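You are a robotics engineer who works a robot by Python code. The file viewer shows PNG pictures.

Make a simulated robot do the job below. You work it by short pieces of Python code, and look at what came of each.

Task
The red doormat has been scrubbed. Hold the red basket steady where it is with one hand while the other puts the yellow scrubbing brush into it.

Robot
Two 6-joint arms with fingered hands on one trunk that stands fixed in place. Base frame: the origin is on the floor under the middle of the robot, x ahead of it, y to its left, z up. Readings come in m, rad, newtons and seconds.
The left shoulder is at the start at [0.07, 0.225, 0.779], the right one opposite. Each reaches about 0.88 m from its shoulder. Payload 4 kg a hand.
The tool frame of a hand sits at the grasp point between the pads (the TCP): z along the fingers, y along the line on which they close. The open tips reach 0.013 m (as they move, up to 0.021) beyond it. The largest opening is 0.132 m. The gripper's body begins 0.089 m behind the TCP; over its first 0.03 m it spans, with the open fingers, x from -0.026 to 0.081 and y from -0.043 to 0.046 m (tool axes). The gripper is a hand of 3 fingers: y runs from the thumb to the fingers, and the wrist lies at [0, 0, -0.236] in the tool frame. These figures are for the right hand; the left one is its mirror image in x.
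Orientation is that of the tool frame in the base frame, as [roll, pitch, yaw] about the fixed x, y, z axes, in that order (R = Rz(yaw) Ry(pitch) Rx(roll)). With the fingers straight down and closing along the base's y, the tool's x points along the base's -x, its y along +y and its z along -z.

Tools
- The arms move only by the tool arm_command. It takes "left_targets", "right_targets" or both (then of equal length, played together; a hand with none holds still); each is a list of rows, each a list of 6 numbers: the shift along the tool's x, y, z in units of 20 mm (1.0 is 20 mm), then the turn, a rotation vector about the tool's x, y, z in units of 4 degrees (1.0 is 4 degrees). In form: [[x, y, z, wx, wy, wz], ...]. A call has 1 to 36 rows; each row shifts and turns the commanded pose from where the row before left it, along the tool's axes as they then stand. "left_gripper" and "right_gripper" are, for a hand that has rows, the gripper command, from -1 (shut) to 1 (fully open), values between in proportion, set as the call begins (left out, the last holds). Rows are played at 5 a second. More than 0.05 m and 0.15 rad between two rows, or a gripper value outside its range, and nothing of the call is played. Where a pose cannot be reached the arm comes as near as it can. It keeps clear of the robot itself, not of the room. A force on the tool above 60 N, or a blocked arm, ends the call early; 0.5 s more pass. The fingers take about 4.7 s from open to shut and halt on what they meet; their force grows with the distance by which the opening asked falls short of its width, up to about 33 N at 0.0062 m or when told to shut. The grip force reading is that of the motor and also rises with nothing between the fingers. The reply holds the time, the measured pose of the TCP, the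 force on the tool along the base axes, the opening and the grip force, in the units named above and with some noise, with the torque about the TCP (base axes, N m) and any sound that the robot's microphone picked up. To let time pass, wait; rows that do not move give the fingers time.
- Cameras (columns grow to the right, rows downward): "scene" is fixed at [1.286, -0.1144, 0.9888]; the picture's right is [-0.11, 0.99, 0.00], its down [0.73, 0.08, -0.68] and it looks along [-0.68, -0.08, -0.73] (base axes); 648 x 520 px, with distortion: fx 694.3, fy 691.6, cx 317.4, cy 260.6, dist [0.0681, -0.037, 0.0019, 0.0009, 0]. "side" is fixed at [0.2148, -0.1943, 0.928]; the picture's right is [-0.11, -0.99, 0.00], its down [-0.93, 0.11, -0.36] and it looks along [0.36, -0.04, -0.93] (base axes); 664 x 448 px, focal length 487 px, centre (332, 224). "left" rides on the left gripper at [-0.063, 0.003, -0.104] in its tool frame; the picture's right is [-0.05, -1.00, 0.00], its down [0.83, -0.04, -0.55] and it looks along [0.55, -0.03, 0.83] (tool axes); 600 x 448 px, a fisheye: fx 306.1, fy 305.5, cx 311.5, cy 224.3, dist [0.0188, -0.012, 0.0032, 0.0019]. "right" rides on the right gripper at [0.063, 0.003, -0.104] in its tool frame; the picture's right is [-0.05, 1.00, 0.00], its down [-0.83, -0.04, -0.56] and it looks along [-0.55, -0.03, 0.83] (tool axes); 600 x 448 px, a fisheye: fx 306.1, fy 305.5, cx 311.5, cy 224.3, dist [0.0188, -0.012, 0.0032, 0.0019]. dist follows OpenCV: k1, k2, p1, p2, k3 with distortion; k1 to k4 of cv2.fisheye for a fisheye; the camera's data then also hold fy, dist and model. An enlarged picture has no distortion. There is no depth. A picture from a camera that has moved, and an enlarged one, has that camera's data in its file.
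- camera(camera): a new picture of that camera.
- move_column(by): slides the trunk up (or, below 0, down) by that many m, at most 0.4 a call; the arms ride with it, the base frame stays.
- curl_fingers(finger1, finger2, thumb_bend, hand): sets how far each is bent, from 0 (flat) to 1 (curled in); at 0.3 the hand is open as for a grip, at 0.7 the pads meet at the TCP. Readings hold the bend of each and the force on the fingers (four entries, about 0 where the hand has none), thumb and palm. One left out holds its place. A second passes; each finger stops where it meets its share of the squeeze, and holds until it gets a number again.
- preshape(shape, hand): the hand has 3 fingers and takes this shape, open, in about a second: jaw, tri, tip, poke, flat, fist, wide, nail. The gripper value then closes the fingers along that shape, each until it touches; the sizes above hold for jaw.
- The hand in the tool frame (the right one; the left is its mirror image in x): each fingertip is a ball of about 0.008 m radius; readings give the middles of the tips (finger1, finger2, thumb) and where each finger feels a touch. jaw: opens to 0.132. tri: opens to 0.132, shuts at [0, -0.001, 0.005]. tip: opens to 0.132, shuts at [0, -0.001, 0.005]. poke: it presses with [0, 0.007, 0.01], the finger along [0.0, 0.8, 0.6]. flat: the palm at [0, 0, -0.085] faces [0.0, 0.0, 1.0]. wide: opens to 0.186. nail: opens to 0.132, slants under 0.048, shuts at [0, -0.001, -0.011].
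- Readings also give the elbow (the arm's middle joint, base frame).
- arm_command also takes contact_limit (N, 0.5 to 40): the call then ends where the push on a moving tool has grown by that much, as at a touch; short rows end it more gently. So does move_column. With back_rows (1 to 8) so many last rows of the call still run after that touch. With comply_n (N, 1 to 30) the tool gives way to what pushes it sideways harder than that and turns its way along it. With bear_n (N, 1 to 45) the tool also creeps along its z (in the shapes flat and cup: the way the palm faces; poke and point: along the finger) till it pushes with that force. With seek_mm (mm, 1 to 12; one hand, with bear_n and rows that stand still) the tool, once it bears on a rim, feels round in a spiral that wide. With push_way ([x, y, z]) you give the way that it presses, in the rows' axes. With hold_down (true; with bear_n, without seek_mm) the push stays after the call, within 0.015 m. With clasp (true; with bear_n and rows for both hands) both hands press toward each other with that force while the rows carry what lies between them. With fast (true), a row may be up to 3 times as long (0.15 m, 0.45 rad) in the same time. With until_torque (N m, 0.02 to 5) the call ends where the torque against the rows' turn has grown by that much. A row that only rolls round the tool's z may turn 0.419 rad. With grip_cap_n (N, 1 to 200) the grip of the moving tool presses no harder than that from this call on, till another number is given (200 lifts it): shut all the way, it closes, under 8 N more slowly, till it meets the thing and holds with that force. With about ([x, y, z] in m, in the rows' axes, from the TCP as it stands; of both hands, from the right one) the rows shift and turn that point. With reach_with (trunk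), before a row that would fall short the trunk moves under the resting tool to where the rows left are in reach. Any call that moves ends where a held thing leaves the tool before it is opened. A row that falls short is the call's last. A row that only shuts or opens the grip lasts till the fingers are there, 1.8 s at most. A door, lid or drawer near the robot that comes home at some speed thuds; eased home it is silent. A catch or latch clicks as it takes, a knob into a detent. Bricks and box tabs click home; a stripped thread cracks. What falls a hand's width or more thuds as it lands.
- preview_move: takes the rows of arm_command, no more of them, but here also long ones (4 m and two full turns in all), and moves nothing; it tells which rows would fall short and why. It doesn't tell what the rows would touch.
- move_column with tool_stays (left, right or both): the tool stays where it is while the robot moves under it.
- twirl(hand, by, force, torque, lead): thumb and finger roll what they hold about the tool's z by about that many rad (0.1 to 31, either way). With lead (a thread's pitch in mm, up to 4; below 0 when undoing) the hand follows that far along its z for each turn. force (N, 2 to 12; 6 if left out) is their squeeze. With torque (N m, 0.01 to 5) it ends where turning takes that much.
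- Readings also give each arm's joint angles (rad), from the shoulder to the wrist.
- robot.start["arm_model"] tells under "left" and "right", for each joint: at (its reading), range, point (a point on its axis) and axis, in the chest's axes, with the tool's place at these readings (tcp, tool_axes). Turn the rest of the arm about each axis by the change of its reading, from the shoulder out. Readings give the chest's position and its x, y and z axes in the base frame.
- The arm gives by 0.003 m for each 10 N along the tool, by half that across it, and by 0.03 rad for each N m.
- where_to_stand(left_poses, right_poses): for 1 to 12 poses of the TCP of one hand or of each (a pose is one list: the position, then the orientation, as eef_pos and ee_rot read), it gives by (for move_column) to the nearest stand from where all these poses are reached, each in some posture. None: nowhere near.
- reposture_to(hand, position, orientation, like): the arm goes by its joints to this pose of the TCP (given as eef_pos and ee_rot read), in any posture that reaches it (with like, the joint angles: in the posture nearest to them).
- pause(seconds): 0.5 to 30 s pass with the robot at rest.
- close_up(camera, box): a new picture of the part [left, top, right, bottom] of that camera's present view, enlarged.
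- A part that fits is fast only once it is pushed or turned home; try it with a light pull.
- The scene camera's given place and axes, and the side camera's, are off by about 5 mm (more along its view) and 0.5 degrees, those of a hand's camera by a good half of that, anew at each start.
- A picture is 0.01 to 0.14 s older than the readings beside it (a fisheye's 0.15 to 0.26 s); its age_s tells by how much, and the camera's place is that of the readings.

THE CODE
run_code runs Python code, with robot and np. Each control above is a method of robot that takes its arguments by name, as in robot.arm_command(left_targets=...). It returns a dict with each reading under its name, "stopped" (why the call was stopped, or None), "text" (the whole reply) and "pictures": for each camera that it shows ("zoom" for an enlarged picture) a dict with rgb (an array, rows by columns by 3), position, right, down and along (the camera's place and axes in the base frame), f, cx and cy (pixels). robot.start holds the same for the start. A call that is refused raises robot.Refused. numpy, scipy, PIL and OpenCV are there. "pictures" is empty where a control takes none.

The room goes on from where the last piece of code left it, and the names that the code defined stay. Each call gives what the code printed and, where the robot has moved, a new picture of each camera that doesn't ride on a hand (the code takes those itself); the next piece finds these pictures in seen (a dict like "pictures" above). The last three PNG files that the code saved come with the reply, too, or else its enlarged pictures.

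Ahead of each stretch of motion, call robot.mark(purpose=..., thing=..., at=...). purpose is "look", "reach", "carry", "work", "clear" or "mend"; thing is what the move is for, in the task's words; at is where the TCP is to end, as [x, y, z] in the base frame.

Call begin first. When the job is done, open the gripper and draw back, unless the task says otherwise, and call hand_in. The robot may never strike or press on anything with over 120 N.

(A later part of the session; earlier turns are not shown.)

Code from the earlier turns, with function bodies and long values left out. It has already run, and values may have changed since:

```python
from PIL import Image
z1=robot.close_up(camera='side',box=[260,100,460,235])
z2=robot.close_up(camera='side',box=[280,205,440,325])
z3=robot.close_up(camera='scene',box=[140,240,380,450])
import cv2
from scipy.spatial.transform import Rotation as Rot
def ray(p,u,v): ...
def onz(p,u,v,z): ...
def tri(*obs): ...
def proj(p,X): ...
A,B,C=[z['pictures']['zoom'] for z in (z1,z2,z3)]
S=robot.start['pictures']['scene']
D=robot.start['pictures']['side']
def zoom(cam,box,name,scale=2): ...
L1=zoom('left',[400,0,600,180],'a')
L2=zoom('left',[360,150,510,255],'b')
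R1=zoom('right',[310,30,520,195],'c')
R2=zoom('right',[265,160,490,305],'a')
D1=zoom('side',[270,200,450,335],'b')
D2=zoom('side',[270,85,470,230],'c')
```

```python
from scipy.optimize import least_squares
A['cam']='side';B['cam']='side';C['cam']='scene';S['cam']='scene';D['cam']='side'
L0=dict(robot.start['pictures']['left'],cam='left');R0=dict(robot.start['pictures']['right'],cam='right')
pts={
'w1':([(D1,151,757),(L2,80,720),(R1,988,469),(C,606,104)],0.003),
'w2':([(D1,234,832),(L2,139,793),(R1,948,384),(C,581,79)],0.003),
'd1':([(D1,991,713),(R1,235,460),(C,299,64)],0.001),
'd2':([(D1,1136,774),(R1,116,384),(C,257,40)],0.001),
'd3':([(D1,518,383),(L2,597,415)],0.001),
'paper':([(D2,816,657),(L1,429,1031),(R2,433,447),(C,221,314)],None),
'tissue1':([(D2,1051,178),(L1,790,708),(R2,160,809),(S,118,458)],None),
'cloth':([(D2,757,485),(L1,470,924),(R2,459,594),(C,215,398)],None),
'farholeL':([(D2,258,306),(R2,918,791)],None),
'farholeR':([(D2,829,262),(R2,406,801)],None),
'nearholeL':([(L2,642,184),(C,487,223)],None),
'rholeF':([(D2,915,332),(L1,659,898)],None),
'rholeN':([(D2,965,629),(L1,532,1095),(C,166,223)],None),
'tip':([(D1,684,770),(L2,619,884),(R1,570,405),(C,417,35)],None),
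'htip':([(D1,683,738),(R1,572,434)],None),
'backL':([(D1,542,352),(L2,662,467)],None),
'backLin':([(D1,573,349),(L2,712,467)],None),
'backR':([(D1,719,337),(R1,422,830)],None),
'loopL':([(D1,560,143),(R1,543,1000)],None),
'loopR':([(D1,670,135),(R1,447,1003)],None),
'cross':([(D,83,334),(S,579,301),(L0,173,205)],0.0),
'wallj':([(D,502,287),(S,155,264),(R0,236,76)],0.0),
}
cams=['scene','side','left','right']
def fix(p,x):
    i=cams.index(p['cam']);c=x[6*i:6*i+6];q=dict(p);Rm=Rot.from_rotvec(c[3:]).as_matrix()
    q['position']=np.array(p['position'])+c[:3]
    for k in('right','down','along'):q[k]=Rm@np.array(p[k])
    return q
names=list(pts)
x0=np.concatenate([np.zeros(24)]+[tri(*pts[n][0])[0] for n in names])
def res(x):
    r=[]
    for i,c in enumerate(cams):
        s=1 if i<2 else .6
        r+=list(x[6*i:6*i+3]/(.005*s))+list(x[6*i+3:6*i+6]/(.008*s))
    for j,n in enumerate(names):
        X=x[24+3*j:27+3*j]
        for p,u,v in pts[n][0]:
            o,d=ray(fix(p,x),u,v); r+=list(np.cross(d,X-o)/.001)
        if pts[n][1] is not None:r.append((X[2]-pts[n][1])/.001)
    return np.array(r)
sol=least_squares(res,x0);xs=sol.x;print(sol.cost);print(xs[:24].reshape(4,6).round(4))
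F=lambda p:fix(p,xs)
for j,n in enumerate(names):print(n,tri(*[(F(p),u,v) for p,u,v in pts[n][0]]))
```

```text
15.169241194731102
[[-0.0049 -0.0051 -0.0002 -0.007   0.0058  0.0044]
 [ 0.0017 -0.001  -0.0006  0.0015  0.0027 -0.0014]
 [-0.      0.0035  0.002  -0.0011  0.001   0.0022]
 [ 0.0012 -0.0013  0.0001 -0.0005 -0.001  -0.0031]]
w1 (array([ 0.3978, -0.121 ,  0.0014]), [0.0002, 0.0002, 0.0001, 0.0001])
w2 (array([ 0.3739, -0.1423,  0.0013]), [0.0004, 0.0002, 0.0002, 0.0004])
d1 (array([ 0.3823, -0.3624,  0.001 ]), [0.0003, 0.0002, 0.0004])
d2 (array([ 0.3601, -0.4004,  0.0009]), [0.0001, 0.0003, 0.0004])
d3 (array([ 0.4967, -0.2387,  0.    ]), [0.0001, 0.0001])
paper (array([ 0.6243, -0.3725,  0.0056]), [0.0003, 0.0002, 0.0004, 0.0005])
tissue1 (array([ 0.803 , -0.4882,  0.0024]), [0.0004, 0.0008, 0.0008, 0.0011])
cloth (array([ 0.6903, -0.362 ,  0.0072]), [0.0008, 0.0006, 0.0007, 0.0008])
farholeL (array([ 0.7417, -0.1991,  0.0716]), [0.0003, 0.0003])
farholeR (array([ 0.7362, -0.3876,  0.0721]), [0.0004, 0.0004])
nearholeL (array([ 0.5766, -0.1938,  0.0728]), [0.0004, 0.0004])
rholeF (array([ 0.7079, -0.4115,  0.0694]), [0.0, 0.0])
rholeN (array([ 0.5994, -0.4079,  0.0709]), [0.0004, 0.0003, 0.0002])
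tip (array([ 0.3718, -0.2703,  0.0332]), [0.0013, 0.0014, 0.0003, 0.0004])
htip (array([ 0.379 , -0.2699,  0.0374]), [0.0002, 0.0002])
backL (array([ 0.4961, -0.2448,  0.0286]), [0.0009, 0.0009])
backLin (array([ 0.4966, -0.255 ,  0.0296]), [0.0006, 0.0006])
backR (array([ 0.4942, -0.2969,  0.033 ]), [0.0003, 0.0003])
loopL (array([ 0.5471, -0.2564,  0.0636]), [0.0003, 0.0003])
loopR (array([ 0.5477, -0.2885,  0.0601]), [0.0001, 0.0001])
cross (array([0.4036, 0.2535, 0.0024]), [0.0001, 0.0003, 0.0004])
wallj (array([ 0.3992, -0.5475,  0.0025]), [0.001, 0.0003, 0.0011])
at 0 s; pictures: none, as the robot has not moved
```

```python
# planes through edge lines -> cross-sections
def plane(p,a,b):
    o,d1=ray(F(p),*a);_,d2=ray(F(p),*b);n=np.cross(d1,d2);return o,n/np.linalg.norm(n)
def yat(pl,x,z):
    o,n=pl;return o[1]-(n[0]*(x-o[0])+n[2]*(z-o[2]))/n[1]
def xat(pl,y,z):
    o,n=pl;return o[0]-(n[1]*(y-o[1])+n[2]*(z-o[2]))/n[0]
zs=[.075,.08,.085,.09,.095,.1]
print(zs)
for n,pl in (('L outer side',plane(D2,(123,340),(147,730))),('L inner side',plane(D2,(176,330),(202,720))),('L outer left',plane(L1,(230,805),(146,1090))),('L inner left',plane(L1,(268,815),(180,1085))),('L outer scene',plane(C,(550,235),(524,425))),('L inner scene',plane(C,(520,240),(495,410)))):
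    print(n,[round(yat(pl,.66,z),4) for z in zs], 'slope',(yat(pl,.76,.09)-yat(pl,.66,.09))/.1)
for n,pl in (('R outer side',plane(D2,(974,260),(1045,660))),('R inner side',plane(D2,(926,275),(990,660))),('R outer right',plane(R2,(288,460),(289,790))),('R inner right',plane(R2,(343,470),(340,800))),('R outer left',plane(L1,(757,842),(552,1140)))):
    print(n,[round(yat(pl,.66,z),4) for z in zs], 'slope',(yat(pl,.76,.09)-yat(pl,.66,.09))/.1)
for n,pl in (('N outer side',plane(D2,(250,819),(960,758))),('N inner side',plane(D2,(260,756),(940,699))),('N outer right',plane(R2,(390,367),(1050,349))),('N inner right',plane(R2,(390,431),(1050,412))),('N outer scene',plane(C,(195,158),(505,190))),('N outer left',plane(L2,(580,289),(1190,336))),('N inner left',plane(L2,(600,207),(1190,256))),
  ('F outer side',plane(D2,(220,240),(860,189))),('F outer right',plane(R2,(370,861),(970,850))),('F inner scene',plane(C,(125,388),(465,431))),('F outer scene',plane(C,(115,417),(470,461))),('F outer left',plane(L1,(315,743),(730,786)))):
    print(n,[round(xat(pl,-.29,z),4) for z in zs],'slope',(xat(pl,-.19,.09)-xat(pl,-.29,.09))/.1)
# brush handle right edge profile: side view edge vs right view edge
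eD=np.array([(676,150),(686,250),(698,337),(706,400),(712,470),(714,540),(710,620),(703,690),(697,735)],float)
eR=np.array([(452,985),(474,900),(497,800),(515,700),(530,610),(543,530),(560,445)],float)
t=np.linspace(0,len(eD)-1,400);ee=np.stack([np.interp(t,range(len(eD)),eD[:,i]) for i in (0,1)],1)
for u,v in eR:
    best=min((tri((F(R1),u,v),(F(D1),*e)) for e in ee),key=lambda r:r[1][0]);print('Redge',best)
eD=np.array([(563,160),(577,250),(591,340),(603,420),(617,500),(636,590),(652,670),(667,735)],float)
eR=np.array([(552,985),(571,900),(592,800),(608,700),(613,620),(604,530),(584,445)],float)
t=np.linspace(0,len(eD)-1,400);ee=np.stack([np.interp(t,range(len(eD)),eD[:,i]) for i in (0,1)],1)
for u,v in eR:
    best=min((tri((F(R1),u,v),(F(D1),*e)) for e in ee),key=lambda r:r[1][0]);print('Ledge',best)
for u,v in [(541,352),(546,440),(555,530),(575,615),(612,695),(720,337),(738,430),(749,520),(748,610),(733,695)]:print(onz(F(D1),u,v,.028).round(4))
print('wall base',[onz(F(D),u,v,0).round(3) for u,v in ((432,0),(502,287),(530,440))])
print('wall skirting top',tri((F(D),521,276),(F(S),142,230),(F(R0),216,87)))
print('base corner',tri((F(D),368,351),(F(S),310,148),(F(L0),448,314)),tri((F(D),250,414),(F(S),406,108),(F(L0),357,402)))
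```

```text
[0.075, 0.08, 0.085, 0.09, 0.095, 0.1]
L outer side [np.float64(-0.1523), np.float64(-0.1526), np.float64(-0.1529), np.float64(-0.1533), np.float64(-0.1536), np.float64(-0.1539)] slope -0.02632725060250113
L inner side [np.float64(-0.1695), np.float64(-0.1698), np.float64(-0.17), np.float64(-0.1702), np.float64(-0.1704), np.float64(-0.1707)] slope -0.028217905260681797
L outer left [np.float64(-0.1539), np.float64(-0.1519), np.float64(-0.1499), np.float64(-0.1479), np.float64(-0.1459), np.float64(-0.1438)] slope -0.02428298266578449
L inner left [np.float64(-0.175), np.float64(-0.1727), np.float64(-0.1704), np.float64(-0.1681), np.float64(-0.1658), np.float64(-0.1635)] slope -0.026109031390941506
L outer scene [np.float64(-0.1527), np.float64(-0.1524), np.float64(-0.1521), np.float64(-0.1519), np.float64(-0.1516), np.float64(-0.1513)] slope -0.02540826822233888
L inner scene [np.float64(-0.1716), np.float64(-0.1713), np.float64(-0.1709), np.float64(-0.1706), np.float64(-0.1702), np.float64(-0.1698)] slope -0.021984974758699483
R outer side [np.float64(-0.4321), np.float64(-0.4308), np.float64(-0.4295), np.float64(-0.4282), np.float64(-0.4269), np.float64(-0.4255)] slope -0.027983136574130096
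R inner side [np.float64(-0.4153), np.float64(-0.4141), np.float64(-0.4129), np.float64(-0.4117), np.float64(-0.4105), np.float64(-0.4093)] slope -0.03167676853097545
R outer right [np.float64(-0.4291), np.float64(-0.4293), np.float64(-0.4295), np.float64(-0.4296), np.float64(-0.4298), np.float64(-0.43)] slope -0.028158621853938692
R inner right [np.float64(-0.4112), np.float64(-0.4115), np.float64(-0.4119), np.float64(-0.4122), np.float64(-0.4126), np.float64(-0.4129)] slope -0.017279823611416334
R outer left [np.float64(-0.4376), np.float64(-0.432), np.float64(-0.4264), np.float64(-0.4208), np.float64(-0.4152), np.float64(-0.4096)] slope -0.01769816205263841
N outer side [np.float64(0.5576), np.float64(0.5555), np.float64(0.5535), np.float64(0.5515), np.float64(0.5495), np.float64(0.5475)] slope 0.024264560952707015
N inner side [np.float64(0.5779), np.float64(0.5758), np.float64(0.5736), np.float64(0.5715), np.float64(0.5694), np.float64(0.5672)] slope 0.025815362303573952
N outer right [np.float64(0.5582), np.float64(0.5556), np.float64(0.5531), np.float64(0.5505), np.float64(0.548), np.float64(0.5455)] slope 0.023645720016627347
N inner right [np.float64(0.5798), np.float64(0.577), np.float64(0.5741), np.float64(0.5713), np.float64(0.5685), np.float64(0.5657)] slope 0.02097635213442972
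N outer scene [np.float64(0.5473), np.float64(0.5513), np.float64(0.5553), np.float64(0.5593), np.float64(0.5633), np.float64(0.5673)] slope 0.01964318358238404
N outer left [np.float64(0.5525), np.float64(0.5542), np.float64(0.5558), np.float64(0.5574), np.float64(0.5591), np.float64(0.5607)] slope 0.020088253773533626
N inner left [np.float64(0.5693), np.float64(0.5707), np.float64(0.5721), np.float64(0.5735), np.float64(0.5749), np.float64(0.5763)] slope 0.02417613409472108
F outer side [np.float64(0.7632), np.float64(0.76), np.float64(0.7568), np.float64(0.7536), np.float64(0.7504), np.float64(0.7471)] slope 0.024360275863224423
F outer right [np.float64(0.7673), np.float64(0.7621), np.float64(0.7569), np.float64(0.7516), np.float64(0.7464), np.float64(0.7412)] slope 0.02741747154702101
F inner scene [np.float64(0.7343), np.float64(0.7373), np.float64(0.7402), np.float64(0.7432), np.float64(0.7462), np.float64(0.7491)] slope 0.029860317591444696
F outer scene [np.float64(0.7546), np.float64(0.7574), np.float64(0.7603), np.float64(0.7631), np.float64(0.766), np.float64(0.7688)] slope 0.025082337468190774
F outer left [np.float64(0.7576), np.float64(0.7566), np.float64(0.7557), np.float64(0.7547), np.float64(0.7538), np.float64(0.7529)] slope 0.018644485350273188
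Redge (array([ 0.5395, -0.289 ,  0.0638]), [0.0001, 0.0001])
Redge (array([ 0.5078, -0.2874,  0.0671]), [0.0001, 0.0001])
Redge (array([ 0.4743, -0.2866,  0.0708]), [0.0, 0.0])
Redge (array([ 0.4452, -0.2854,  0.069 ]), [0.0001, 0.0001])
Redge (array([ 0.4216, -0.2828,  0.062 ]), [0.0, 0.0])
Redge (array([ 0.402 , -0.2793,  0.0525]), [0.0001, 0.0001])
Redge (array([ 0.3815, -0.2744,  0.0417]), [0.0, 0.0])
Ledge (array([ 0.5394, -0.2563,  0.0681]), [0.0001, 0.0001])
Ledge (array([ 0.5085, -0.2567,  0.0702]), [0.0001, 0.0001])
Ledge (array([ 0.4757, -0.2572,  0.0715]), [0.0001, 0.0001])
Ledge (array([ 0.4465, -0.2581,  0.0703]), [0.0001, 0.0001])
Ledge (array([ 0.425 , -0.2597,  0.0665]), [0.0001, 0.0001])
Ledge (array([ 0.4028, -0.2623,  0.0544]), [0.0001, 0.0001])
Ledge (array([ 0.3821, -0.2656,  0.0369]), [0.0, 0.0])
[ 0.4969 -0.2453  0.028 ]
[ 0.4704 -0.2435  0.028 ]
[ 0.4437 -0.2427  0.028 ]
[ 0.4186 -0.2453  0.028 ]
[ 0.3948 -0.2527  0.028 ]
[ 0.4954 -0.2977  0.028 ]
[ 0.4669 -0.2989  0.028 ]
[ 0.4401 -0.2981  0.028 ]
[ 0.4143 -0.2941  0.028 ]
[ 0.3908 -0.2864  0.028 ]
wall base [array([ 1.13, -0.55,  0.  ]), array([ 0.401, -0.548,  0.   ]), array([ 0.129, -0.531,  0.   ])]
wall skirting top (array([ 0.3992, -0.553 ,  0.0928]), [0.0024, 0.0025, 0.0013])
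base corner (array([ 0.2909, -0.2544,  0.1858]), [0.0029, 0.0319, 0.0317]) (array([ 0.2241, -0.0914,  0.275 ]), [0.0011, 0.002, 0.0012])
at 0 s; pictures: none, as the robot has not moved
```

```python
AM=robot.start['arm_model']
def fk(side,q,cp,ca=None):
    m=AM[side];T=np.eye(4);P=[]
    for i in range(7):
        a=np.array(m['axis'][i]);p=np.array(m['point'][i]);P.append((T@np.r_[p,1])[:3])
        if np.linalg.norm(a)<.5:continue
        Rm=Rot.from_rotvec(a/np.linalg.norm(a)*(q[i]-m['at'][i])).as_matrix();M=np.eye(4);M[:3,:3]=Rm;M[:3,3]=p-Rm@p;T=T@M
    Cm=np.array(robot.start['chest axes'] if ca is None else ca).T
    return cp+Cm@(T@np.r_[m['tcp'],1])[:3],Cm@T[:3,:3]@np.array(m['tool_axes']).T,[cp+Cm@p for p in P]
cp0=np.array(robot.start['chest position'])
for s in('left','right'):
    p,Rm,P=fk(s,robot.start[s+'_joint angles'],cp0);print(p,Rm.round(3),P[3],P[5])
def ik(side,p,Rm,cp,q0):
    idx=[0,1,3,4,5,6]
    def r(x):
        q=np.zeros(7);q[idx]=x;a,b,_=fk(side,q,cp);return np.r_[a-p,.3*Rot.from_matrix(b@Rm.T).as_rotvec()]
    s=least_squares(r,np.array(q0)[idx]);q=np.zeros(7);q[idx]=s.x;return q,np.linalg.norm(s.fun)
Rd=np.diag([-1.,1,-1])
Rz=lambda a:Rot.from_euler('z',a,degrees=True).as_matrix()
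Rx=lambda a:Rot.from_euler('x',a,degrees=True).as_matrix()
Ry=lambda a:Rot.from_euler('y',a,degrees=True).as_matrix()
np.set_printoptions(suppress=True,precision=4,linewidth=160)
for dz in(-.25,-.28,-.30):
    cp=cp0+[0,0,dz];print('dz',dz)
    for x in(.62,.655):
      for tilt in(40,45):
        for lean in(0,10,20):
            Rm=Rz(-1.5)@Rx(-tilt)@Ry(-lean)@Rd
            q,e=ik('left',np.array([x,-.16,.082]),Rm,cp,robot.start['left_joint angles']);print(' L',x,tilt,lean,Rm[:,2].round(2),q.round(2),round(e,4))
    q,e=ik('right',np.array([.46,-.2715,.066]),Rd,cp,robot.start['right_joint angles']);print(' R pick',q.round(2),round(e,4))
    for yaw in(-90,90):
        q2,e=ik('right',np.array([.656,-.295,.075]),Rz(yaw)@Rd,cp,q);print(' R place',yaw,q2.round(2),round(e,4))
_=zoom('scene',[390,120,570,265],'a');_=zoom('scene',[100,10,260,150],'b');S1=zoom('scene',[245,245,345,325],'c')
```

```text
[ 0.61901993 -0.0006235   0.37838817] [[-1.    -0.003  0.019]
 [-0.003  1.     0.004]
 [-0.019  0.004 -1.   ]] [0.36653658 0.0957362  0.79007151] [ 0.6144263  -0.00154939  0.61471892]
[ 0.41239522 -0.43423241  0.368908  ] [[-1.    -0.001  0.025]
 [-0.001  1.    -0.   ]
 [-0.025 -0.    -1.   ]] [ 0.24312902 -0.48073882  0.87487576] [ 0.4066654  -0.43423471  0.60515939]
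dz -0.25
 L 0.62 40 0 [-0.02 -0.64 -0.77] [ 1.22 -0.37  0.    0.19  0.69 -0.92  1.49] 0.0121
 L 0.62 40 10 [ 0.16 -0.64 -0.75] [ 1.44 -0.41  0.    0.66  1.05 -0.59  1.16] 0.0
 L 0.62 40 20 [ 0.33 -0.61 -0.72] [ 1.55 -0.47  0.    0.93  1.68 -0.41  0.59] 0.0
 L 0.62 45 0 [-0.02 -0.71 -0.71] [ 1.2  -0.34  0.    0.19  0.8  -0.93  1.39] 0.0128
 L 0.62 45 10 [ 0.16 -0.7  -0.7 ] [ 1.41 -0.38  0.    0.65  1.19 -0.64  1.03] 0.0
 L 0.62 45 20 [ 0.32 -0.67 -0.66] [ 1.52 -0.43  0.    0.93  1.78 -0.49  0.49] 0.0
 L 0.655 40 0 [-0.02 -0.64 -0.77] [ 1.23 -0.36  0.    0.19  0.69 -0.89  1.49] 0.0369
 L 0.655 40 10 [ 0.16 -0.64 -0.75] [ 1.21 -0.37  0.    0.19  0.7  -0.74  1.48] 0.0095
 L 0.655 40 20 [ 0.33 -0.61 -0.72] [ 1.42 -0.42  0.    0.64  1.21 -0.43  1.02] 0.0
 L 0.655 45 0 [-0.02 -0.71 -0.71] [ 1.22 -0.33  0.    0.19  0.81 -0.9   1.4 ] 0.0376
 L 0.655 45 10 [ 0.16 -0.7  -0.7 ] [ 1.19 -0.35  0.    0.19  0.85 -0.76  1.36] 0.0103
 L 0.655 45 20 [ 0.32 -0.67 -0.66] [ 1.39 -0.39  0.    0.63  1.37 -0.48  0.87] 0.0
 R pick [ 1.92  0.16  0.    1.76 -0.34 -0.17 -1.39] 0.0
 R place -90 [ 1.51  0.12  0.    0.6   0.01 -0.92 -0.12] 0.0
 R place 90 [ 1.51  0.12  0.    0.6   0.01 -0.92 -3.26] 0.0
dz -0.28
 L 0.62 40 0 [-0.02 -0.64 -0.77] [ 1.27 -0.37  0.    0.19  0.68 -0.97  1.53] 0.0025
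 L 0.62 40 10 [ 0.16 -0.64 -0.75] [ 1.57 -0.43  0.    0.8   1.15 -0.6   1.1 ] 0.0
 L 0.62 40 20 [ 0.33 -0.61 -0.72] [ 1.66 -0.49  0.    1.04  1.73 -0.44  0.58] 0.0
 L 0.62 45 0 [-0.02 -0.71 -0.71] [ 1.25 -0.35  0.    0.19  0.8  -0.98  1.44] 0.0027
 L 0.62 45 10 [ 0.16 -0.7  -0.7 ] [ 1.54 -0.4   0.    0.8   1.29 -0.65  0.97] 0.0
 L 0.62 45 20 [ 0.32 -0.67 -0.66] [ 1.63 -0.46  0.    1.04  1.84 -0.52  0.48] 0.0
 L 0.655 40 0 [-0.02 -0.64 -0.77] [ 1.28 -0.36  0.    0.19  0.69 -0.94  1.53] 0.0275
 L 0.655 40 10 [ 0.16 -0.64 -0.75] [ 1.31 -0.38  0.    0.28  0.74 -0.76  1.48] 0.0
 L 0.655 40 20 [ 0.33 -0.61 -0.72] [ 1.55 -0.44  0.    0.79  1.34 -0.43  0.93] 0.0
 L 0.655 45 0 [-0.02 -0.71 -0.71] [ 1.26 -0.34  0.    0.19  0.8  -0.95  1.44] 0.0277
 L 0.655 45 10 [ 0.16 -0.7  -0.7 ] [ 1.28 -0.35  0.    0.26  0.87 -0.78  1.37] 0.0
 L 0.655 45 20 [ 0.32 -0.67 -0.66] [ 1.52 -0.41  0.    0.79  1.5  -0.5   0.79] 0.0
 R pick [ 2.01  0.17  0.    1.82 -0.38 -0.2  -1.35] 0.0
 R place -90 [ 1.62  0.12  0.    0.73 -0.01 -0.9  -0.12] 0.0
 R place 90 [ 1.62  0.12  0.    0.73 -0.01 -0.9  -3.26] 0.0
dz -0.3
 L 0.62 40 0 [-0.02 -0.64 -0.77] [ 1.42 -0.38  0.    0.41  0.78 -0.92  1.46] 0.0
 L 0.62 40 10 [ 0.16 -0.64 -0.75] [ 1.64 -0.44  0.    0.88  1.2  -0.61  1.08] 0.0
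 L 0.62 40 20 [ 0.33 -0.61 -0.72] [ 1.73 -0.51  0.    1.1   1.76 -0.46  0.59] 0.0
 L 0.62 45 0 [-0.02 -0.71 -0.71] [ 1.4  -0.36  0.    0.42  0.9  -0.93  1.35] 0.0
 L 0.62 45 10 [ 0.16 -0.7  -0.7 ] [ 1.62 -0.41  0.    0.88  1.33 -0.66  0.95] 0.0
 L 0.62 45 20 [ 0.32 -0.67 -0.66] [ 1.7  -0.48  0.    1.1   1.86 -0.54  0.49] 0.0
 L 0.655 40 0 [-0.02 -0.64 -0.77] [ 1.31 -0.36  0.    0.19  0.69 -0.98  1.55] 0.0218
 L 0.655 40 10 [ 0.16 -0.64 -0.75] [ 1.46 -0.39  0.    0.5   0.87 -0.71  1.38] 0.0
 L 0.655 40 20 [ 0.33 -0.61 -0.72] [ 1.62 -0.45  0.    0.87  1.4  -0.45  0.91] 0.0
 L 0.655 45 0 [-0.02 -0.71 -0.71] [ 1.29 -0.34  0.    0.19  0.8  -0.98  1.46] 0.0217
 L 0.655 45 10 [ 0.16 -0.7  -0.7 ] [ 1.44 -0.37  0.    0.5   1.01 -0.73  1.25] 0.0
 L 0.655 45 20 [ 0.32 -0.67 -0.66] [ 1.6  -0.42  0.    0.87  1.55 -0.51  0.76] 0.0
 R pick [ 2.07  0.18  0.    1.86 -0.4  -0.23 -1.34] 0.0
 R place -90 [ 1.69  0.12  0.    0.79 -0.02 -0.9  -0.11] 0.0
 R place 90 [ 1.69  0.12  0.    0.79 -0.02 -0.9  -3.25] 0.0
a {'position': array([ 1.286 , -0.1144,  0.9888]), 'right': array([-0.1122,  0.9937,  0.    ]), 'down': array([ 0.7264,  0.082 , -0.6823]), 'along': array([-0.678 , -0.0765, -0.731 ]), 'f': 2485.0, 'cx': -253.4, 'cy': 503.9, 'age_s': 0.047}
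b {'position': array([ 1.286 , -0.1144,  0.9888]), 'right': array([-0.1122,  0.9937,  0.    ]), 'down': array([ 0.7264,  0.082 , -0.6823]), 'along': array([-0.678 , -0.0765, -0.731 ]), 'f': 2586.1, 'cx': 832.5, 'cy': 931.1, 'age_s': 0.047}
c {'position': array([ 1.286 , -0.1144,  0.9888]), 'right': array([-0.1122,  0.9937,  0.    ]), 'down': array([ 0.7264,  0.082 , -0.6823]), 'along': array([-0.678 , -0.0765, -0.731 ]), 'f': 4497.7, 'cx': 468.9, 'cy': 101.4, 'age_s': 0.047}
at 0 s; pictures: a.png, b.png, c.png
```

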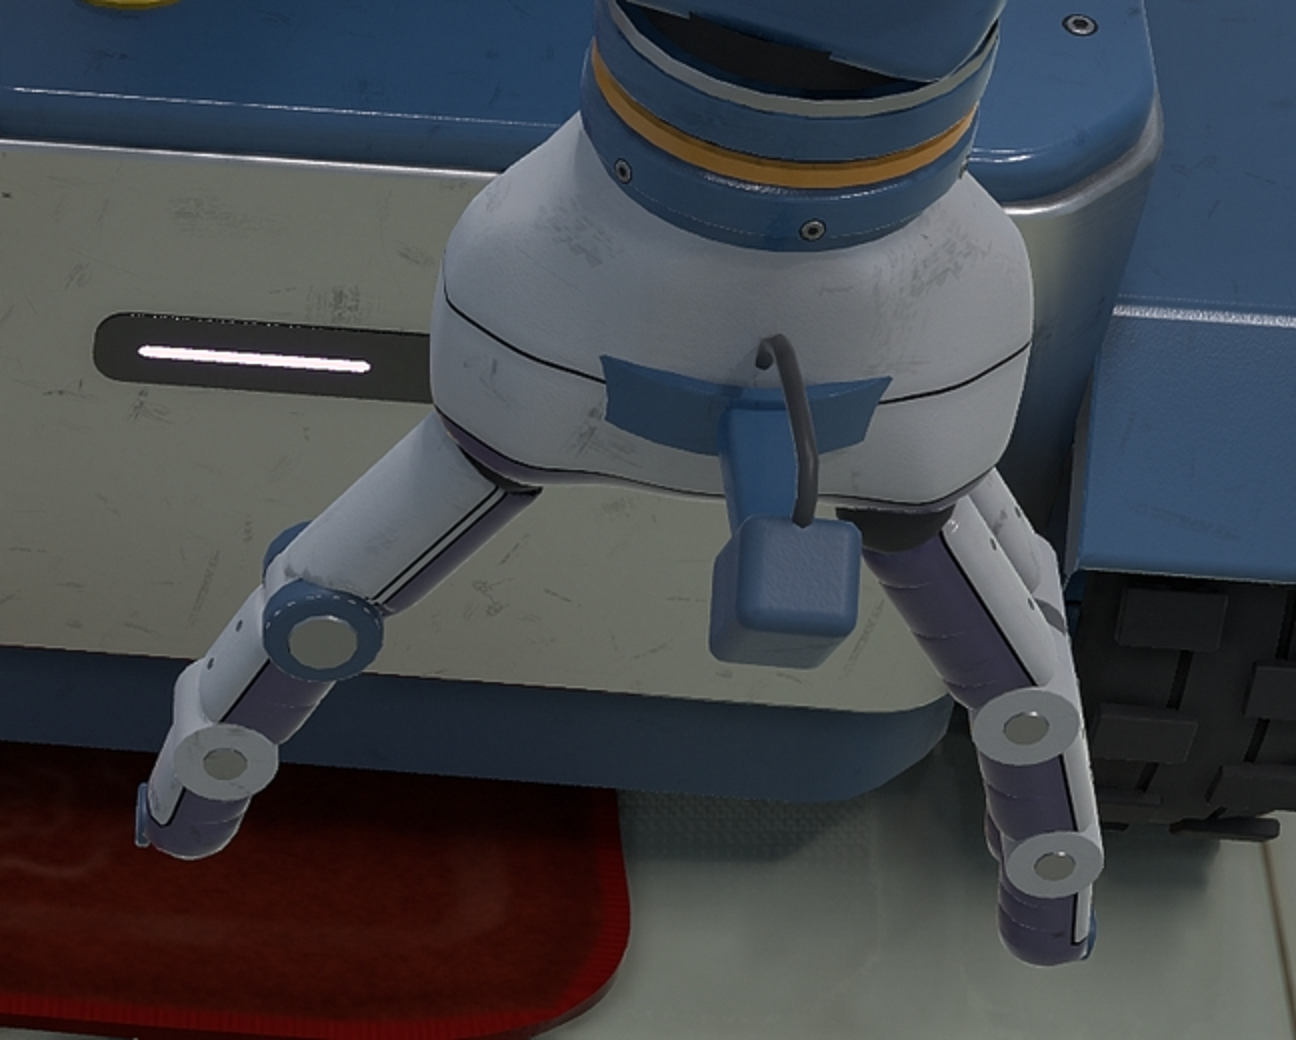

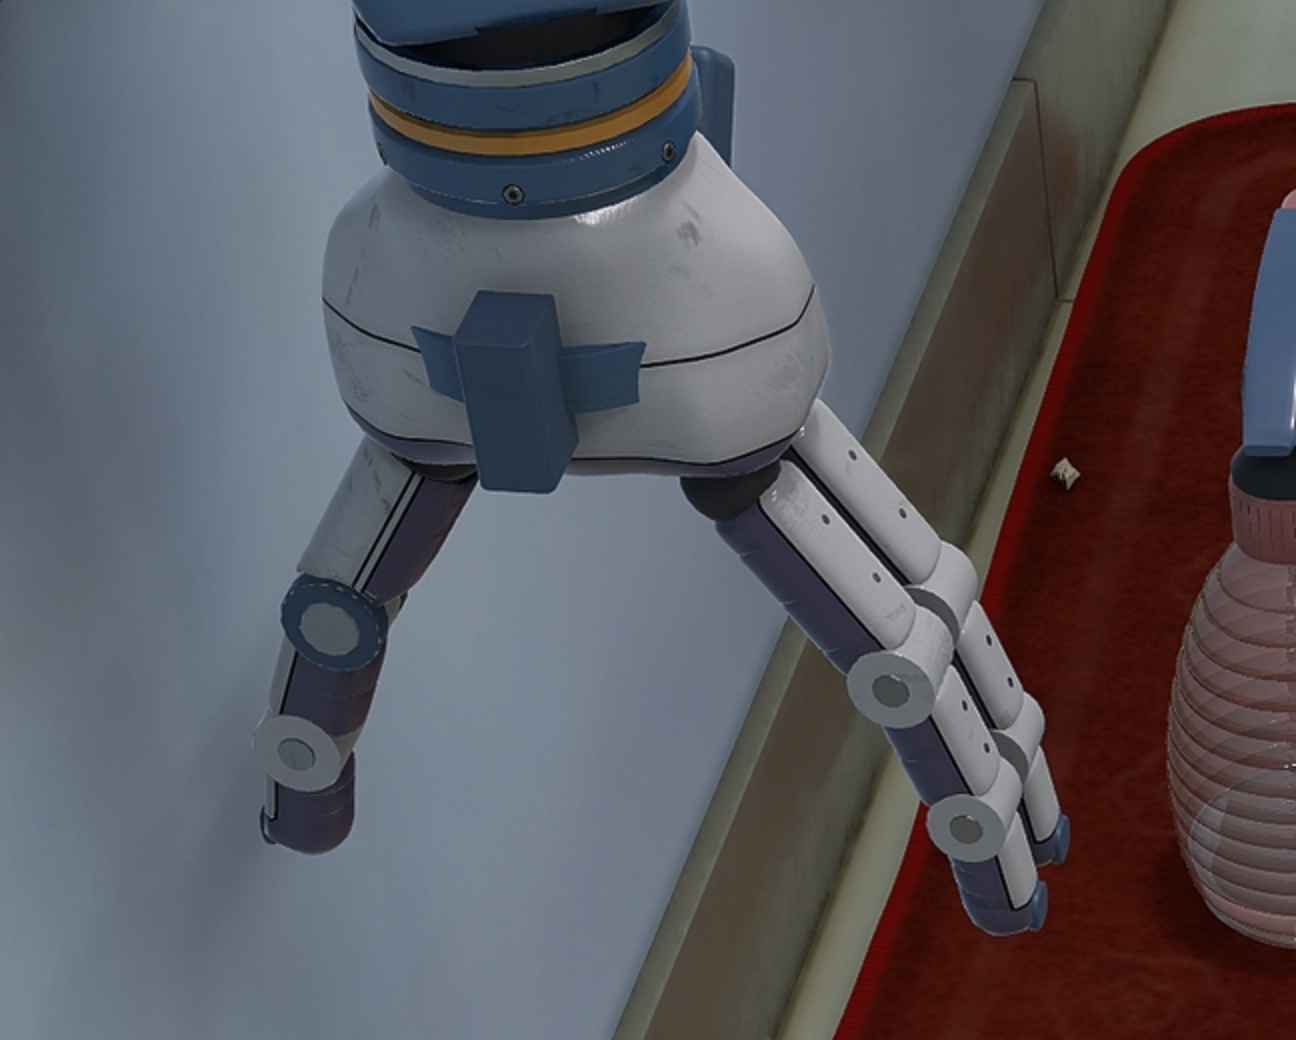

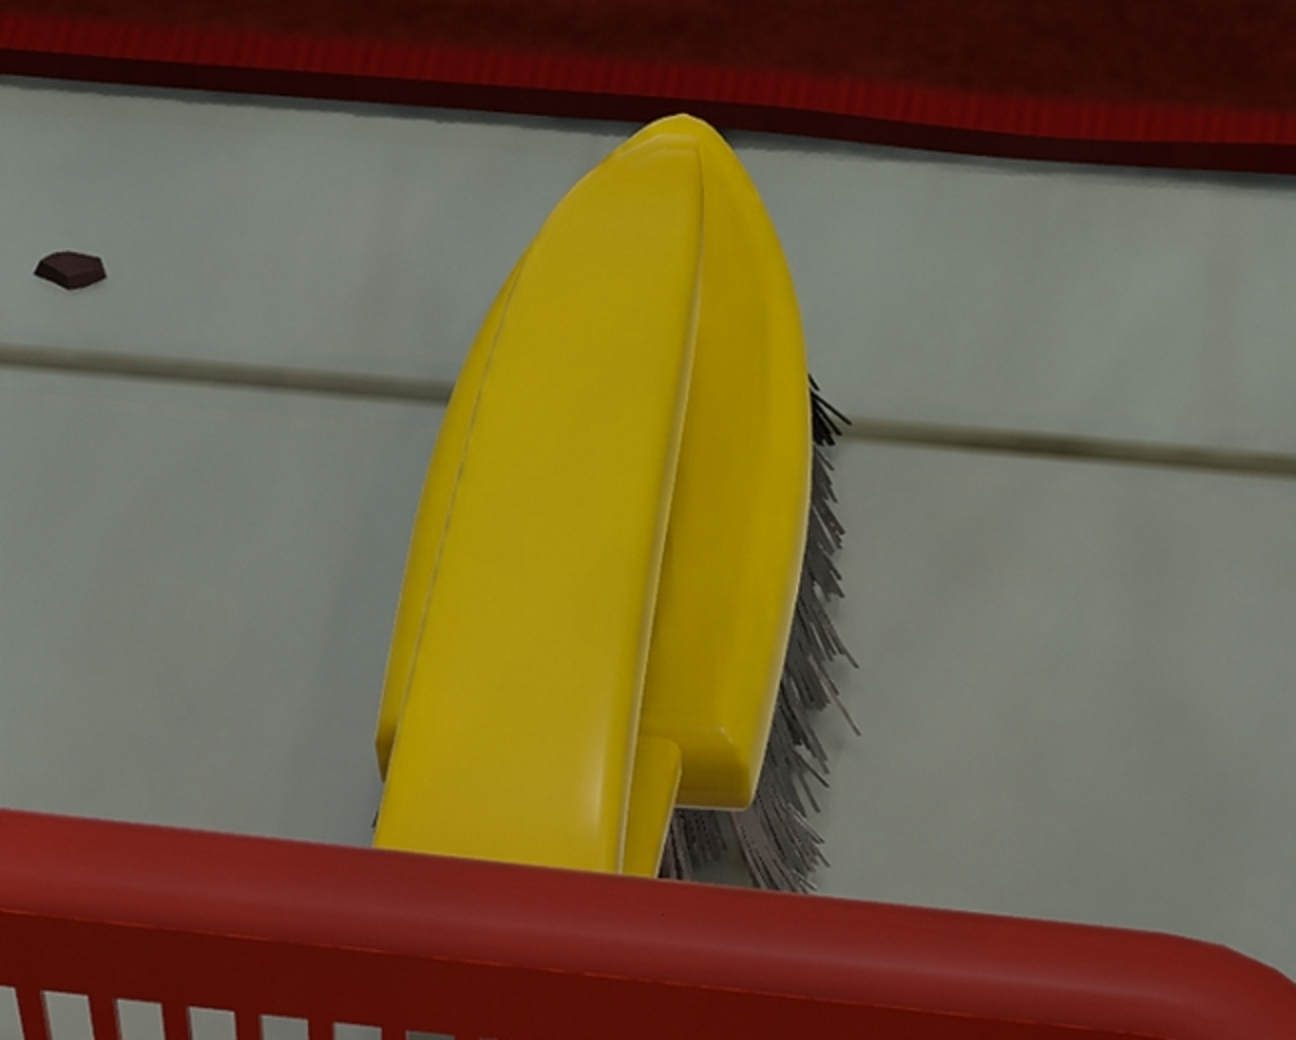

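```python
from scipy.spatial.transform import Slerp
def pose(r,s):return np.array(r[s+'_eef_pos'],float),Rot.from_euler('xyz',r[s+'_ee_rot']).as_matrix()
def torows(start,poses):
    p,Rm=start;out=[]
    for q,Q in poses:
        out.append([float(v) for v in np.r_[Rm.T@(q-p)/.02,np.degrees(Rot.from_matrix(Rm.T@Q).as_rotvec())/4]]);p,Rm=q,Q
    return out
def line(a,b,n,ease=True):
    sl=Slerp([0,1],Rot.from_matrix([a[1],b[1]]));out=[]
    for i in range(1,n+1):
        t=i/n;s=t*t*(3-2*t) if ease else t
        out.append((a[0]+(np.array(b[0])-a[0])*s,sl(s).as_matrix()))
    return out
last=robot.start
RL=Rz(-1.5)@Rx(-40)@Ry(-4)@Rd
gL=np.array([.63,-.172,.068]);preL=gL-.065*RL[:,2]
RR=Rz(-1)@Rd
gR=np.array([.462,-.2718,.064]);preR=gR+[0,0,.065]
RP=Rz(-91.5)@Rd;pR=np.array([.656,-.299,.07])
eul=lambda M:list(Rot.from_matrix(M).as_euler('xyz'))
print(robot.where_to_stand(left_poses=[list(gL)+eul(RL),list(preL)+eul(RL)],right_poses=[list(gR)+eul(RR),list(pR)+eul(RP)])['text'])
up=np.array([0,0,.30])
l0,r0=pose(last,'left'),pose(last,'right')
pl=line(l0,(preL+up,RL),13)+line((preL+up,RL),(gL+up,RL),5)
pr=line(r0,(preR+up,RR),13)+line((preR+up,RR),(gR+up,RR),5)
print(robot.preview_move(left_targets=torows(l0,pl),right_targets=torows(r0,pr))['text'])
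for s,ps in(('left',pl),('right',pr)):
    q=last[s+'_joint angles'];off=fk(s,q,cp0)[0]-pose(last,s)[0]
    for p,M in ps:
        q,e=ik(s,p+off,M,cp0,q);print(s,q.round(2),round(e,4),fk(s,q,cp0)[2][3])
```

```text
by: None
every row is in reach
left fingertips at the last pose, as now bent (base frame): [[0.643, -0.119, 0.319], [0.62, -0.12, 0.318], [0.628, -0.233, 0.415]]
right fingertips at the last pose, as now bent (base frame): [[0.451, -0.197, 0.359], [0.475, -0.197, 0.359], [0.46, -0.346, 0.361]]
left [ 1.69 -0.41  0.    0.77  0.07 -0.91  1.93] 0.0 [0.3676 0.0979 0.7857]
left [ 1.71 -0.41  0.    0.79  0.12 -0.89  1.9 ] 0.0 [0.3675 0.098  0.7896]
left [ 1.73 -0.41  0.    0.82  0.19 -0.86  1.85] 0.0 [0.3674 0.0982 0.795 ]
left [ 1.74 -0.4   0.    0.84  0.28 -0.83  1.79] 0.0 [0.3672 0.0986 0.8006]
left [ 1.76 -0.4   0.    0.87  0.39 -0.8   1.71] 0.0 [0.367  0.0991 0.8058]
left [ 1.78 -0.4   0.    0.9   0.51 -0.78  1.62] 0.0 [0.3669 0.0997 0.8098]
left [ 1.78 -0.4   0.    0.92  0.64 -0.77  1.52] 0.0 [0.3669 0.1004 0.8122]
left [ 1.79 -0.4   0.    0.93  0.76 -0.76  1.43] 0.0 [0.367 0.101 0.813]
left [ 1.78 -0.39  0.    0.94  0.87 -0.76  1.34] 0.0 [0.3673 0.1015 0.8123]
left [ 1.78 -0.39  0.    0.94  0.96 -0.77  1.27] 0.0 [0.3677 0.1019 0.8107]
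left [ 1.77 -0.39  0.    0.94  1.03 -0.78  1.21] 0.0 [0.3679 0.1021 0.8087]
left [ 1.77 -0.39  0.    0.93  1.08 -0.79  1.18] 0.0 [0.3681 0.1022 0.8071]
left [ 1.76 -0.39  0.    0.93  1.09 -0.79  1.17] 0.0 [0.3682 0.1022 0.8064]
left [ 1.74 -0.4   0.    0.9   1.08 -0.78  1.18] 0.0 [0.3683 0.1011 0.7996]
left [ 1.68 -0.4   0.    0.83  1.04 -0.77  1.22] 0.0 [0.3681 0.0989 0.7821]
left [ 1.6  -0.41  0.    0.72  0.98 -0.77  1.29] 0.0 [0.3665 0.0967 0.7585]
left [ 1.52 -0.42  0.    0.61  0.91 -0.78  1.36] 0.0 [0.3634 0.0954 0.735 ]
left [ 1.48 -0.42  0.    0.55  0.87 -0.78  1.39] 0.0 [0.3612 0.095  0.7233]
right [ 2.22  0.89  0.    1.84 -1.26 -0.51 -1.13] 0.0 [ 0.25   -0.4748  0.8778]
right [ 2.22  0.86  0.    1.86 -1.25 -0.5  -1.11] 0.0 [ 0.2549 -0.4694  0.8823]
right [ 2.23  0.82  0.    1.87 -1.23 -0.49 -1.08] 0.0 [ 0.2623 -0.4605  0.8892]
right [ 2.23  0.76  0.    1.9  -1.2  -0.47 -1.05] 0.0 [ 0.2719 -0.4478  0.898 ]
right [ 2.24  0.7   0.    1.92 -1.16 -0.45 -1.03] 0.0 [ 0.2827 -0.4315  0.9083]
right [ 2.24  0.62  0.    1.94 -1.09 -0.42 -1.02] 0.0 [ 0.2937 -0.4118  0.9192]
right [ 2.25  0.54  0.    1.96 -1.   -0.39 -1.03] 0.0 [ 0.3039 -0.3896  0.9301]
right [ 2.26  0.45  0.    1.97 -0.89 -0.37 -1.07] 0.0 [ 0.3124 -0.3661  0.9401]
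right [ 2.27  0.38  0.    1.98 -0.76 -0.35 -1.12] 0.0 [ 0.3187 -0.3431  0.9488]
right [ 2.28  0.31  0.    1.98 -0.64 -0.34 -1.18] 0.0 [ 0.3229 -0.3223  0.9558]
right [ 2.29  0.25  0.    1.98 -0.53 -0.33 -1.24] 0.0 [ 0.3252 -0.3056  0.9608]
right [ 2.29  0.22  0.    1.98 -0.45 -0.33 -1.29] 0.0 [ 0.3263 -0.2945  0.9638]
right [ 2.29  0.21  0.    1.98 -0.43 -0.33 -1.3 ] 0.0 [ 0.3266 -0.2905  0.9649]
right [ 2.27  0.2   0.    1.97 -0.43 -0.32 -1.3 ] 0.0 [ 0.3304 -0.2898  0.9598]
right [ 2.22  0.2   0.    1.95 -0.44 -0.29 -1.29] 0.0 [ 0.339  -0.2882  0.9473]
right [ 2.17  0.19  0.    1.93 -0.44 -0.26 -1.29] 0.0 [ 0.3486 -0.2861  0.9317]
right [ 2.12  0.19  0.    1.9  -0.44 -0.23 -1.29] 0.0 [ 0.356  -0.2842  0.9182]
right [ 2.1   0.18  0.    1.89 -0.43 -0.22 -1.29] 0.0 [ 0.3589 -0.2834  0.9124]
at 0 s; pictures: scene, side
```

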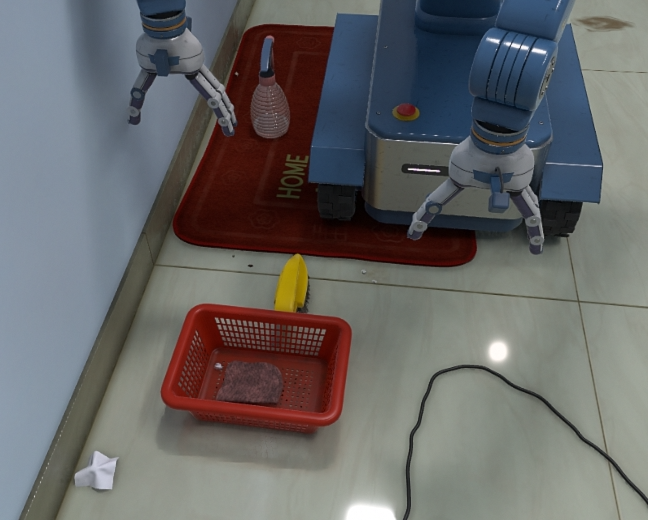

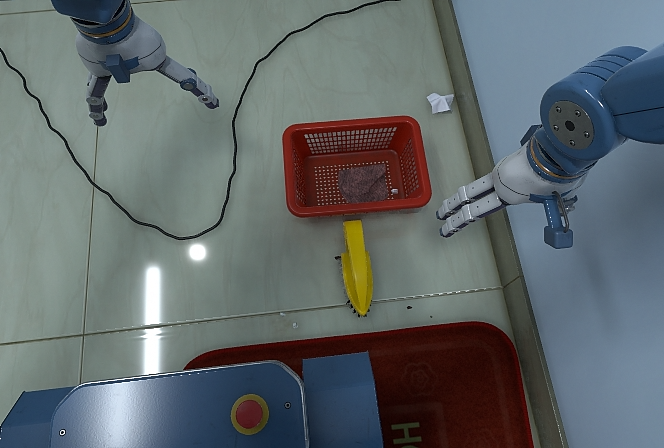

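```python
w=lambda **k:robot.where_to_stand(**k)['text']
print('gR',w(right_poses=[list(gR)+eul(RR)]));print('pR',w(right_poses=[list(pR)+eul(RP)]))
print('preL',w(left_poses=[list(preL)+eul(RL)]))
for x in(.615,.63):
  for tilt in(40,43,46):
    for lean in(0,4,8):
        M=Rz(-1.5)@Rx(-tilt)@Ry(-lean)@Rd
        print(x,tilt,lean,w(left_poses=[[x,-.172,.068]+eul(M)]))
```

```text
gR by: -0.2
pR by: None
preL by: -0.3
0.615 40 0 by: None
0.615 40 4 by: None
0.615 40 8 by: None
0.615 43 0 by: None
0.615 43 4 by: None
0.615 43 8 by: None
0.615 46 0 by: None
0.615 46 4 by: None
0.615 46 8 by: None
0.63 40 0 by: None
0.63 40 4 by: None
0.63 40 8 by: None
0.63 43 0 by: None
0.63 43 4 by: None
0.63 43 8 by: None
0.63 46 0 by: None
0.63 46 4 by: None
0.63 46 8 by: None
at 0 s; pictures: scene, side
```

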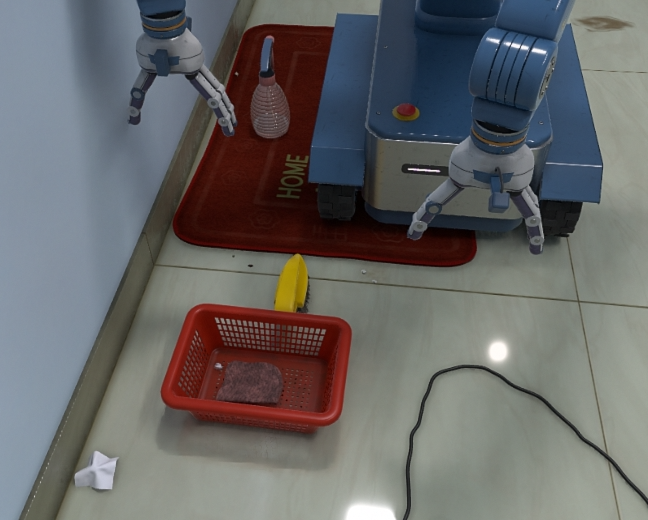

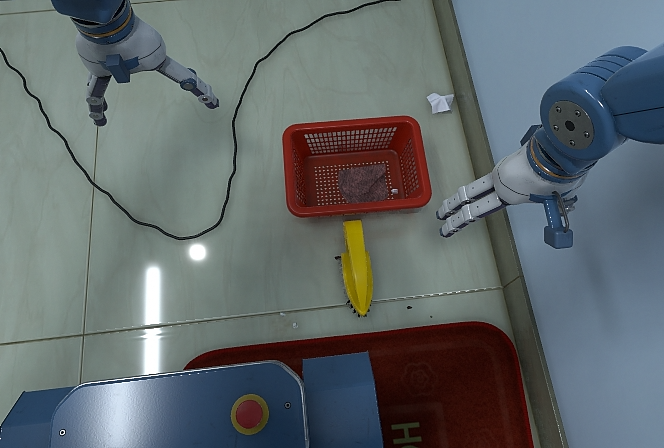

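```python
for dz in(.02,.05,.1,.2,.3,.4):
    print(dz,'pR',w(right_poses=[list(pR+[0,0,dz])+eul(RP)]),'gL',w(left_poses=[list(gL+[0,0,dz])+eul(RL)]),'gL46',w(left_poses=[list(gL+[0,0,dz])+eul(Rz(-1.5)@Rx(-46)@Ry(-6)@Rd)]))
for x in(.62,.63,.64,.65):print(x,w(right_poses=[[x,-.299,.07]+eul(RP)]))
for tilt,lean in((50,10),(50,15),(55,15),(55,20),(60,20)):print(tilt,lean,w(left_poses=[list(gL)+eul(Rz(-1.5)@Rx(-tilt)@Ry(-lean)@Rd)]))
for dz in(.30,.27,.24,.21,.18):
    u=np.array([0,0,dz])
    print(dz,'R',robot.preview_move(right_targets=torows(r0,line(r0,(preR+up,RR),5)+line((preR+up,RR),(pR+u,RP),8)))['text'].split('right fingertips')[0])
    print(dz,'L',robot.preview_move(left_targets=torows(l0,line(l0,(preL+up,RL),5)+line((preL+up,RL),(gL+u,RL),4)))['text'].split('left fingertips')[0])
```

```text
0.02 pR by: -0.3 gL by: None gL46 by: None
0.05 pR by: -0.3 gL by: None gL46 by: None
0.1 pR by: -0.3 gL by: None gL46 by: None
0.2 pR by: -0.2 gL by: None gL46 by: None
0.3 pR by: -0.1 gL by: None gL46 by: None
0.4 pR by: 0.0 gL by: None gL46 by: None
0.62 by: -0.3
0.63 by: -0.3
0.64 by: -0.3
0.65 by: -0.3
50 10 by: None
50 15 by: -0.3
55 15 by: None
55 20 by: -0.3
60 20 by: -0.3
0.3 R every row is in reach

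0.3 L every row is in reach

0.27 R every row is in reach

0.27 L left hand would fall short: row 8, 9 (row 8: joint 2 at its end (1 is at the shoulder); short by 0.003 m and 0.0 rad; the last pose is in reach with the trunk moved by -0.05 m; with reach_with the robot looks for a place from which the rows are in reach)

0.24 R every row is in reach

0.24 L left hand would fall short: row 8, 9 (row 8: the arm is stretched; short by 0.021 m and 0.0 rad; no clear posture reaches the last pose from here; with reach_with the robot looks for a place from which the rows are in reach)

0.21 R every row is in reach

0.21 L left hand would fall short: row 8, 9 (row 8: the arm is stretched; short by 0.042 m and 0.0 rad; the last pose is in reach with the trunk moved by -0.1 m; with reach_with the robot looks for a place from which the rows are in reach)

0.18 R right hand would fall short: row 12, 13 (row 12: the arm is stretched; short by 0.004 m and 0.017 rad; the last pose is in reach with the trunk moved by -0.05 m; with reach_with the robot looks for a place from which the rows are in reach)

0.18 L left hand would fall short: row 7, 8, 9 (row 7: the arm is stretched; short by 0.005 m and 0.0 rad; no clear posture reaches the last pose from here; with reach_with the robot looks for a place from which the rows are in reach)
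at 0 s; pictures: scene, side
```

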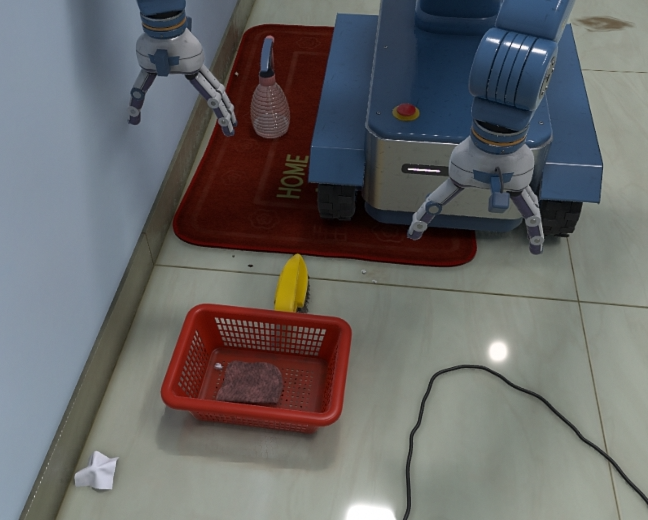

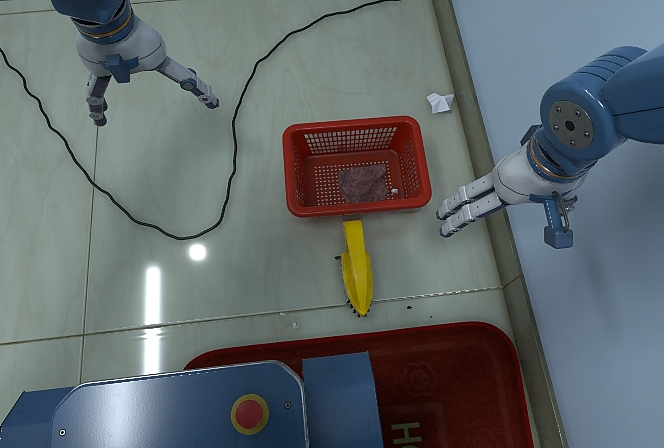

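```python
RL=Rz(-1.5)@Rx(-44)@Ry(-5)@Rd
gL=np.array([.626,-.172,.068]);preL=gL-.07*RL[:,2]
off=fk('left',last['left_joint angles'],cp0)[0]-l0[0]
print(ik('left',gL+up+off,RL,cp0,[1.5,-.4,0,.6,.9,-.8,1.3]))
pl=line(l0,(preL+up,RL),13);pr=line(r0,(preR+up,RR),13)
t=robot.preview_move(left_targets=torows(l0,pl+[(gL+up,RL)]),right_targets=torows(r0,pr+[(gR+up,RR)]))['text'];print(t)
if t.startswith('every row'):
    robot.mark(purpose='reach',thing='red basket (left hand) and yellow scrubbing brush (right hand)',at=[float(v) for v in preL+up])
    last=robot.arm_command(left_targets=torows(l0,pl),right_targets=torows(r0,pr),left_gripper=-.1,right_gripper=-.05)
    print(last['text'])
    _=zoom('scene',[170,0,490,220],'a')
    Ra=zoom('right',[200,0,420,190],'b');La=zoom('left',[160,0,460,240],'c')
```

```text
(array([ 1.5183, -0.407 ,  0.    ,  0.6571,  1.0567, -0.7525,  1.2153]), np.float64(4.212558510015008e-09))
every row is in reach
left fingertips at the last pose, as now bent (base frame): [[0.64, -0.123, 0.315], [0.616, -0.124, 0.314], [0.624, -0.23, 0.419]]
right fingertips at the last pose, as now bent (base frame): [[0.451, -0.197, 0.359], [0.475, -0.197, 0.359], [0.46, -0.346, 0.361]]
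time: 3.9
left_eef_pos: [0.6206, -0.1241, 0.42]
left_ee_rot: [-2.374, 0.061, -3.108]
left_ft_force: [0.9, -0.8, -0.2]
left_ft_torque: [0.04, -0.02, 0.01]
left_opening: 0.0591
left_gripper_force: 0.0
left_shape: jaw
left_bend: [0.52, 0.52, 0.52]
left_finger forces: [0.0, 0.0, 0.1, 0.1, 0.0, 0.1]
left_fingertips: [[-0.0114, 0.0369, 0.005], [0.012, 0.0372, 0.0052], [0.0, -0.0391, 0.0045]]
left_joint angles: [1.801, -0.375, 0.0, 1.059, 1.286, -0.782, 0.953]
left_elbow: [0.3699, 0.1066, 0.8173]
right_eef_pos: [0.461, -0.2718, 0.4285]
right_ee_rot: [-3.141, -0.002, 3.125]
right_ft_force: [-0.4, 0.1, 0.1]
right_ft_torque: [-0.04, -0.01, 0.01]
right_opening: 0.0621
right_gripper_force: 0.2
right_shape: jaw
right_bend: [0.51, 0.51, 0.51]
right_finger forces: [0.0, 0.0, 0.1, 0.0, 0.1, 0.0]
right_fingertips: [[0.0113, 0.0385, 0.0046], [-0.0118, 0.0389, 0.0054], [-0.0004, -0.04, 0.003]]
right_joint angles: [2.304, 0.216, 0.0, 2.002, -0.485, -0.305, -1.253]
right_elbow: [0.3281, -0.2915, 0.969]
left joints allow a turn about the tool's z of: [4.014, -1.92]
right joints allow a turn about the tool's z of: [4.189, -1.571]
trunk travel left (down, up): [-0.312, 0.528]
chest position: [0.0148, 0.0004, 0.7784]
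chest axes: [[0.9998, -0.0003, -0.0191], [0.0003, 1.0, 0.0002], [0.0191, -0.0002, 0.9998]]
a {'position': array([ 1.286 , -0.1144,  0.9888]), 'right': array([-0.1122,  0.9937,  0.    ]), 'down': array([ 0.7264,  0.082 , -0.6823]), 'along': array([-0.678 , -0.0765, -0.731 ]), 'f': 1411.0, 'cx': 298.8, 'cy': 534.0, 'age_s': 0.049}
b {'position': array([ 0.398 , -0.2669,  0.5345]), 'right': array([0.0711, 0.9975, 0.0006]), 'down': array([ 0.8316, -0.0596,  0.5523]), 'along': array([ 0.5509, -0.0387, -0.8337]), 'f': 648.8, 'cx': 304.4, 'cy': 643.1, 'age_s': 0.165}
c {'position': array([ 0.6767, -0.0477,  0.4966]), 'right': array([ 0.0321, -0.7175,  0.6958]), 'down': array([-0.8671,  0.3264,  0.3764]), 'along': array([-0.4971, -0.6155, -0.6117]), 'f': 451.9, 'cx': 303.4, 'cy': 512.5, 'age_s': 0.225}
at 4 s; pictures: scene, side, a.png, b.png, c.png
```

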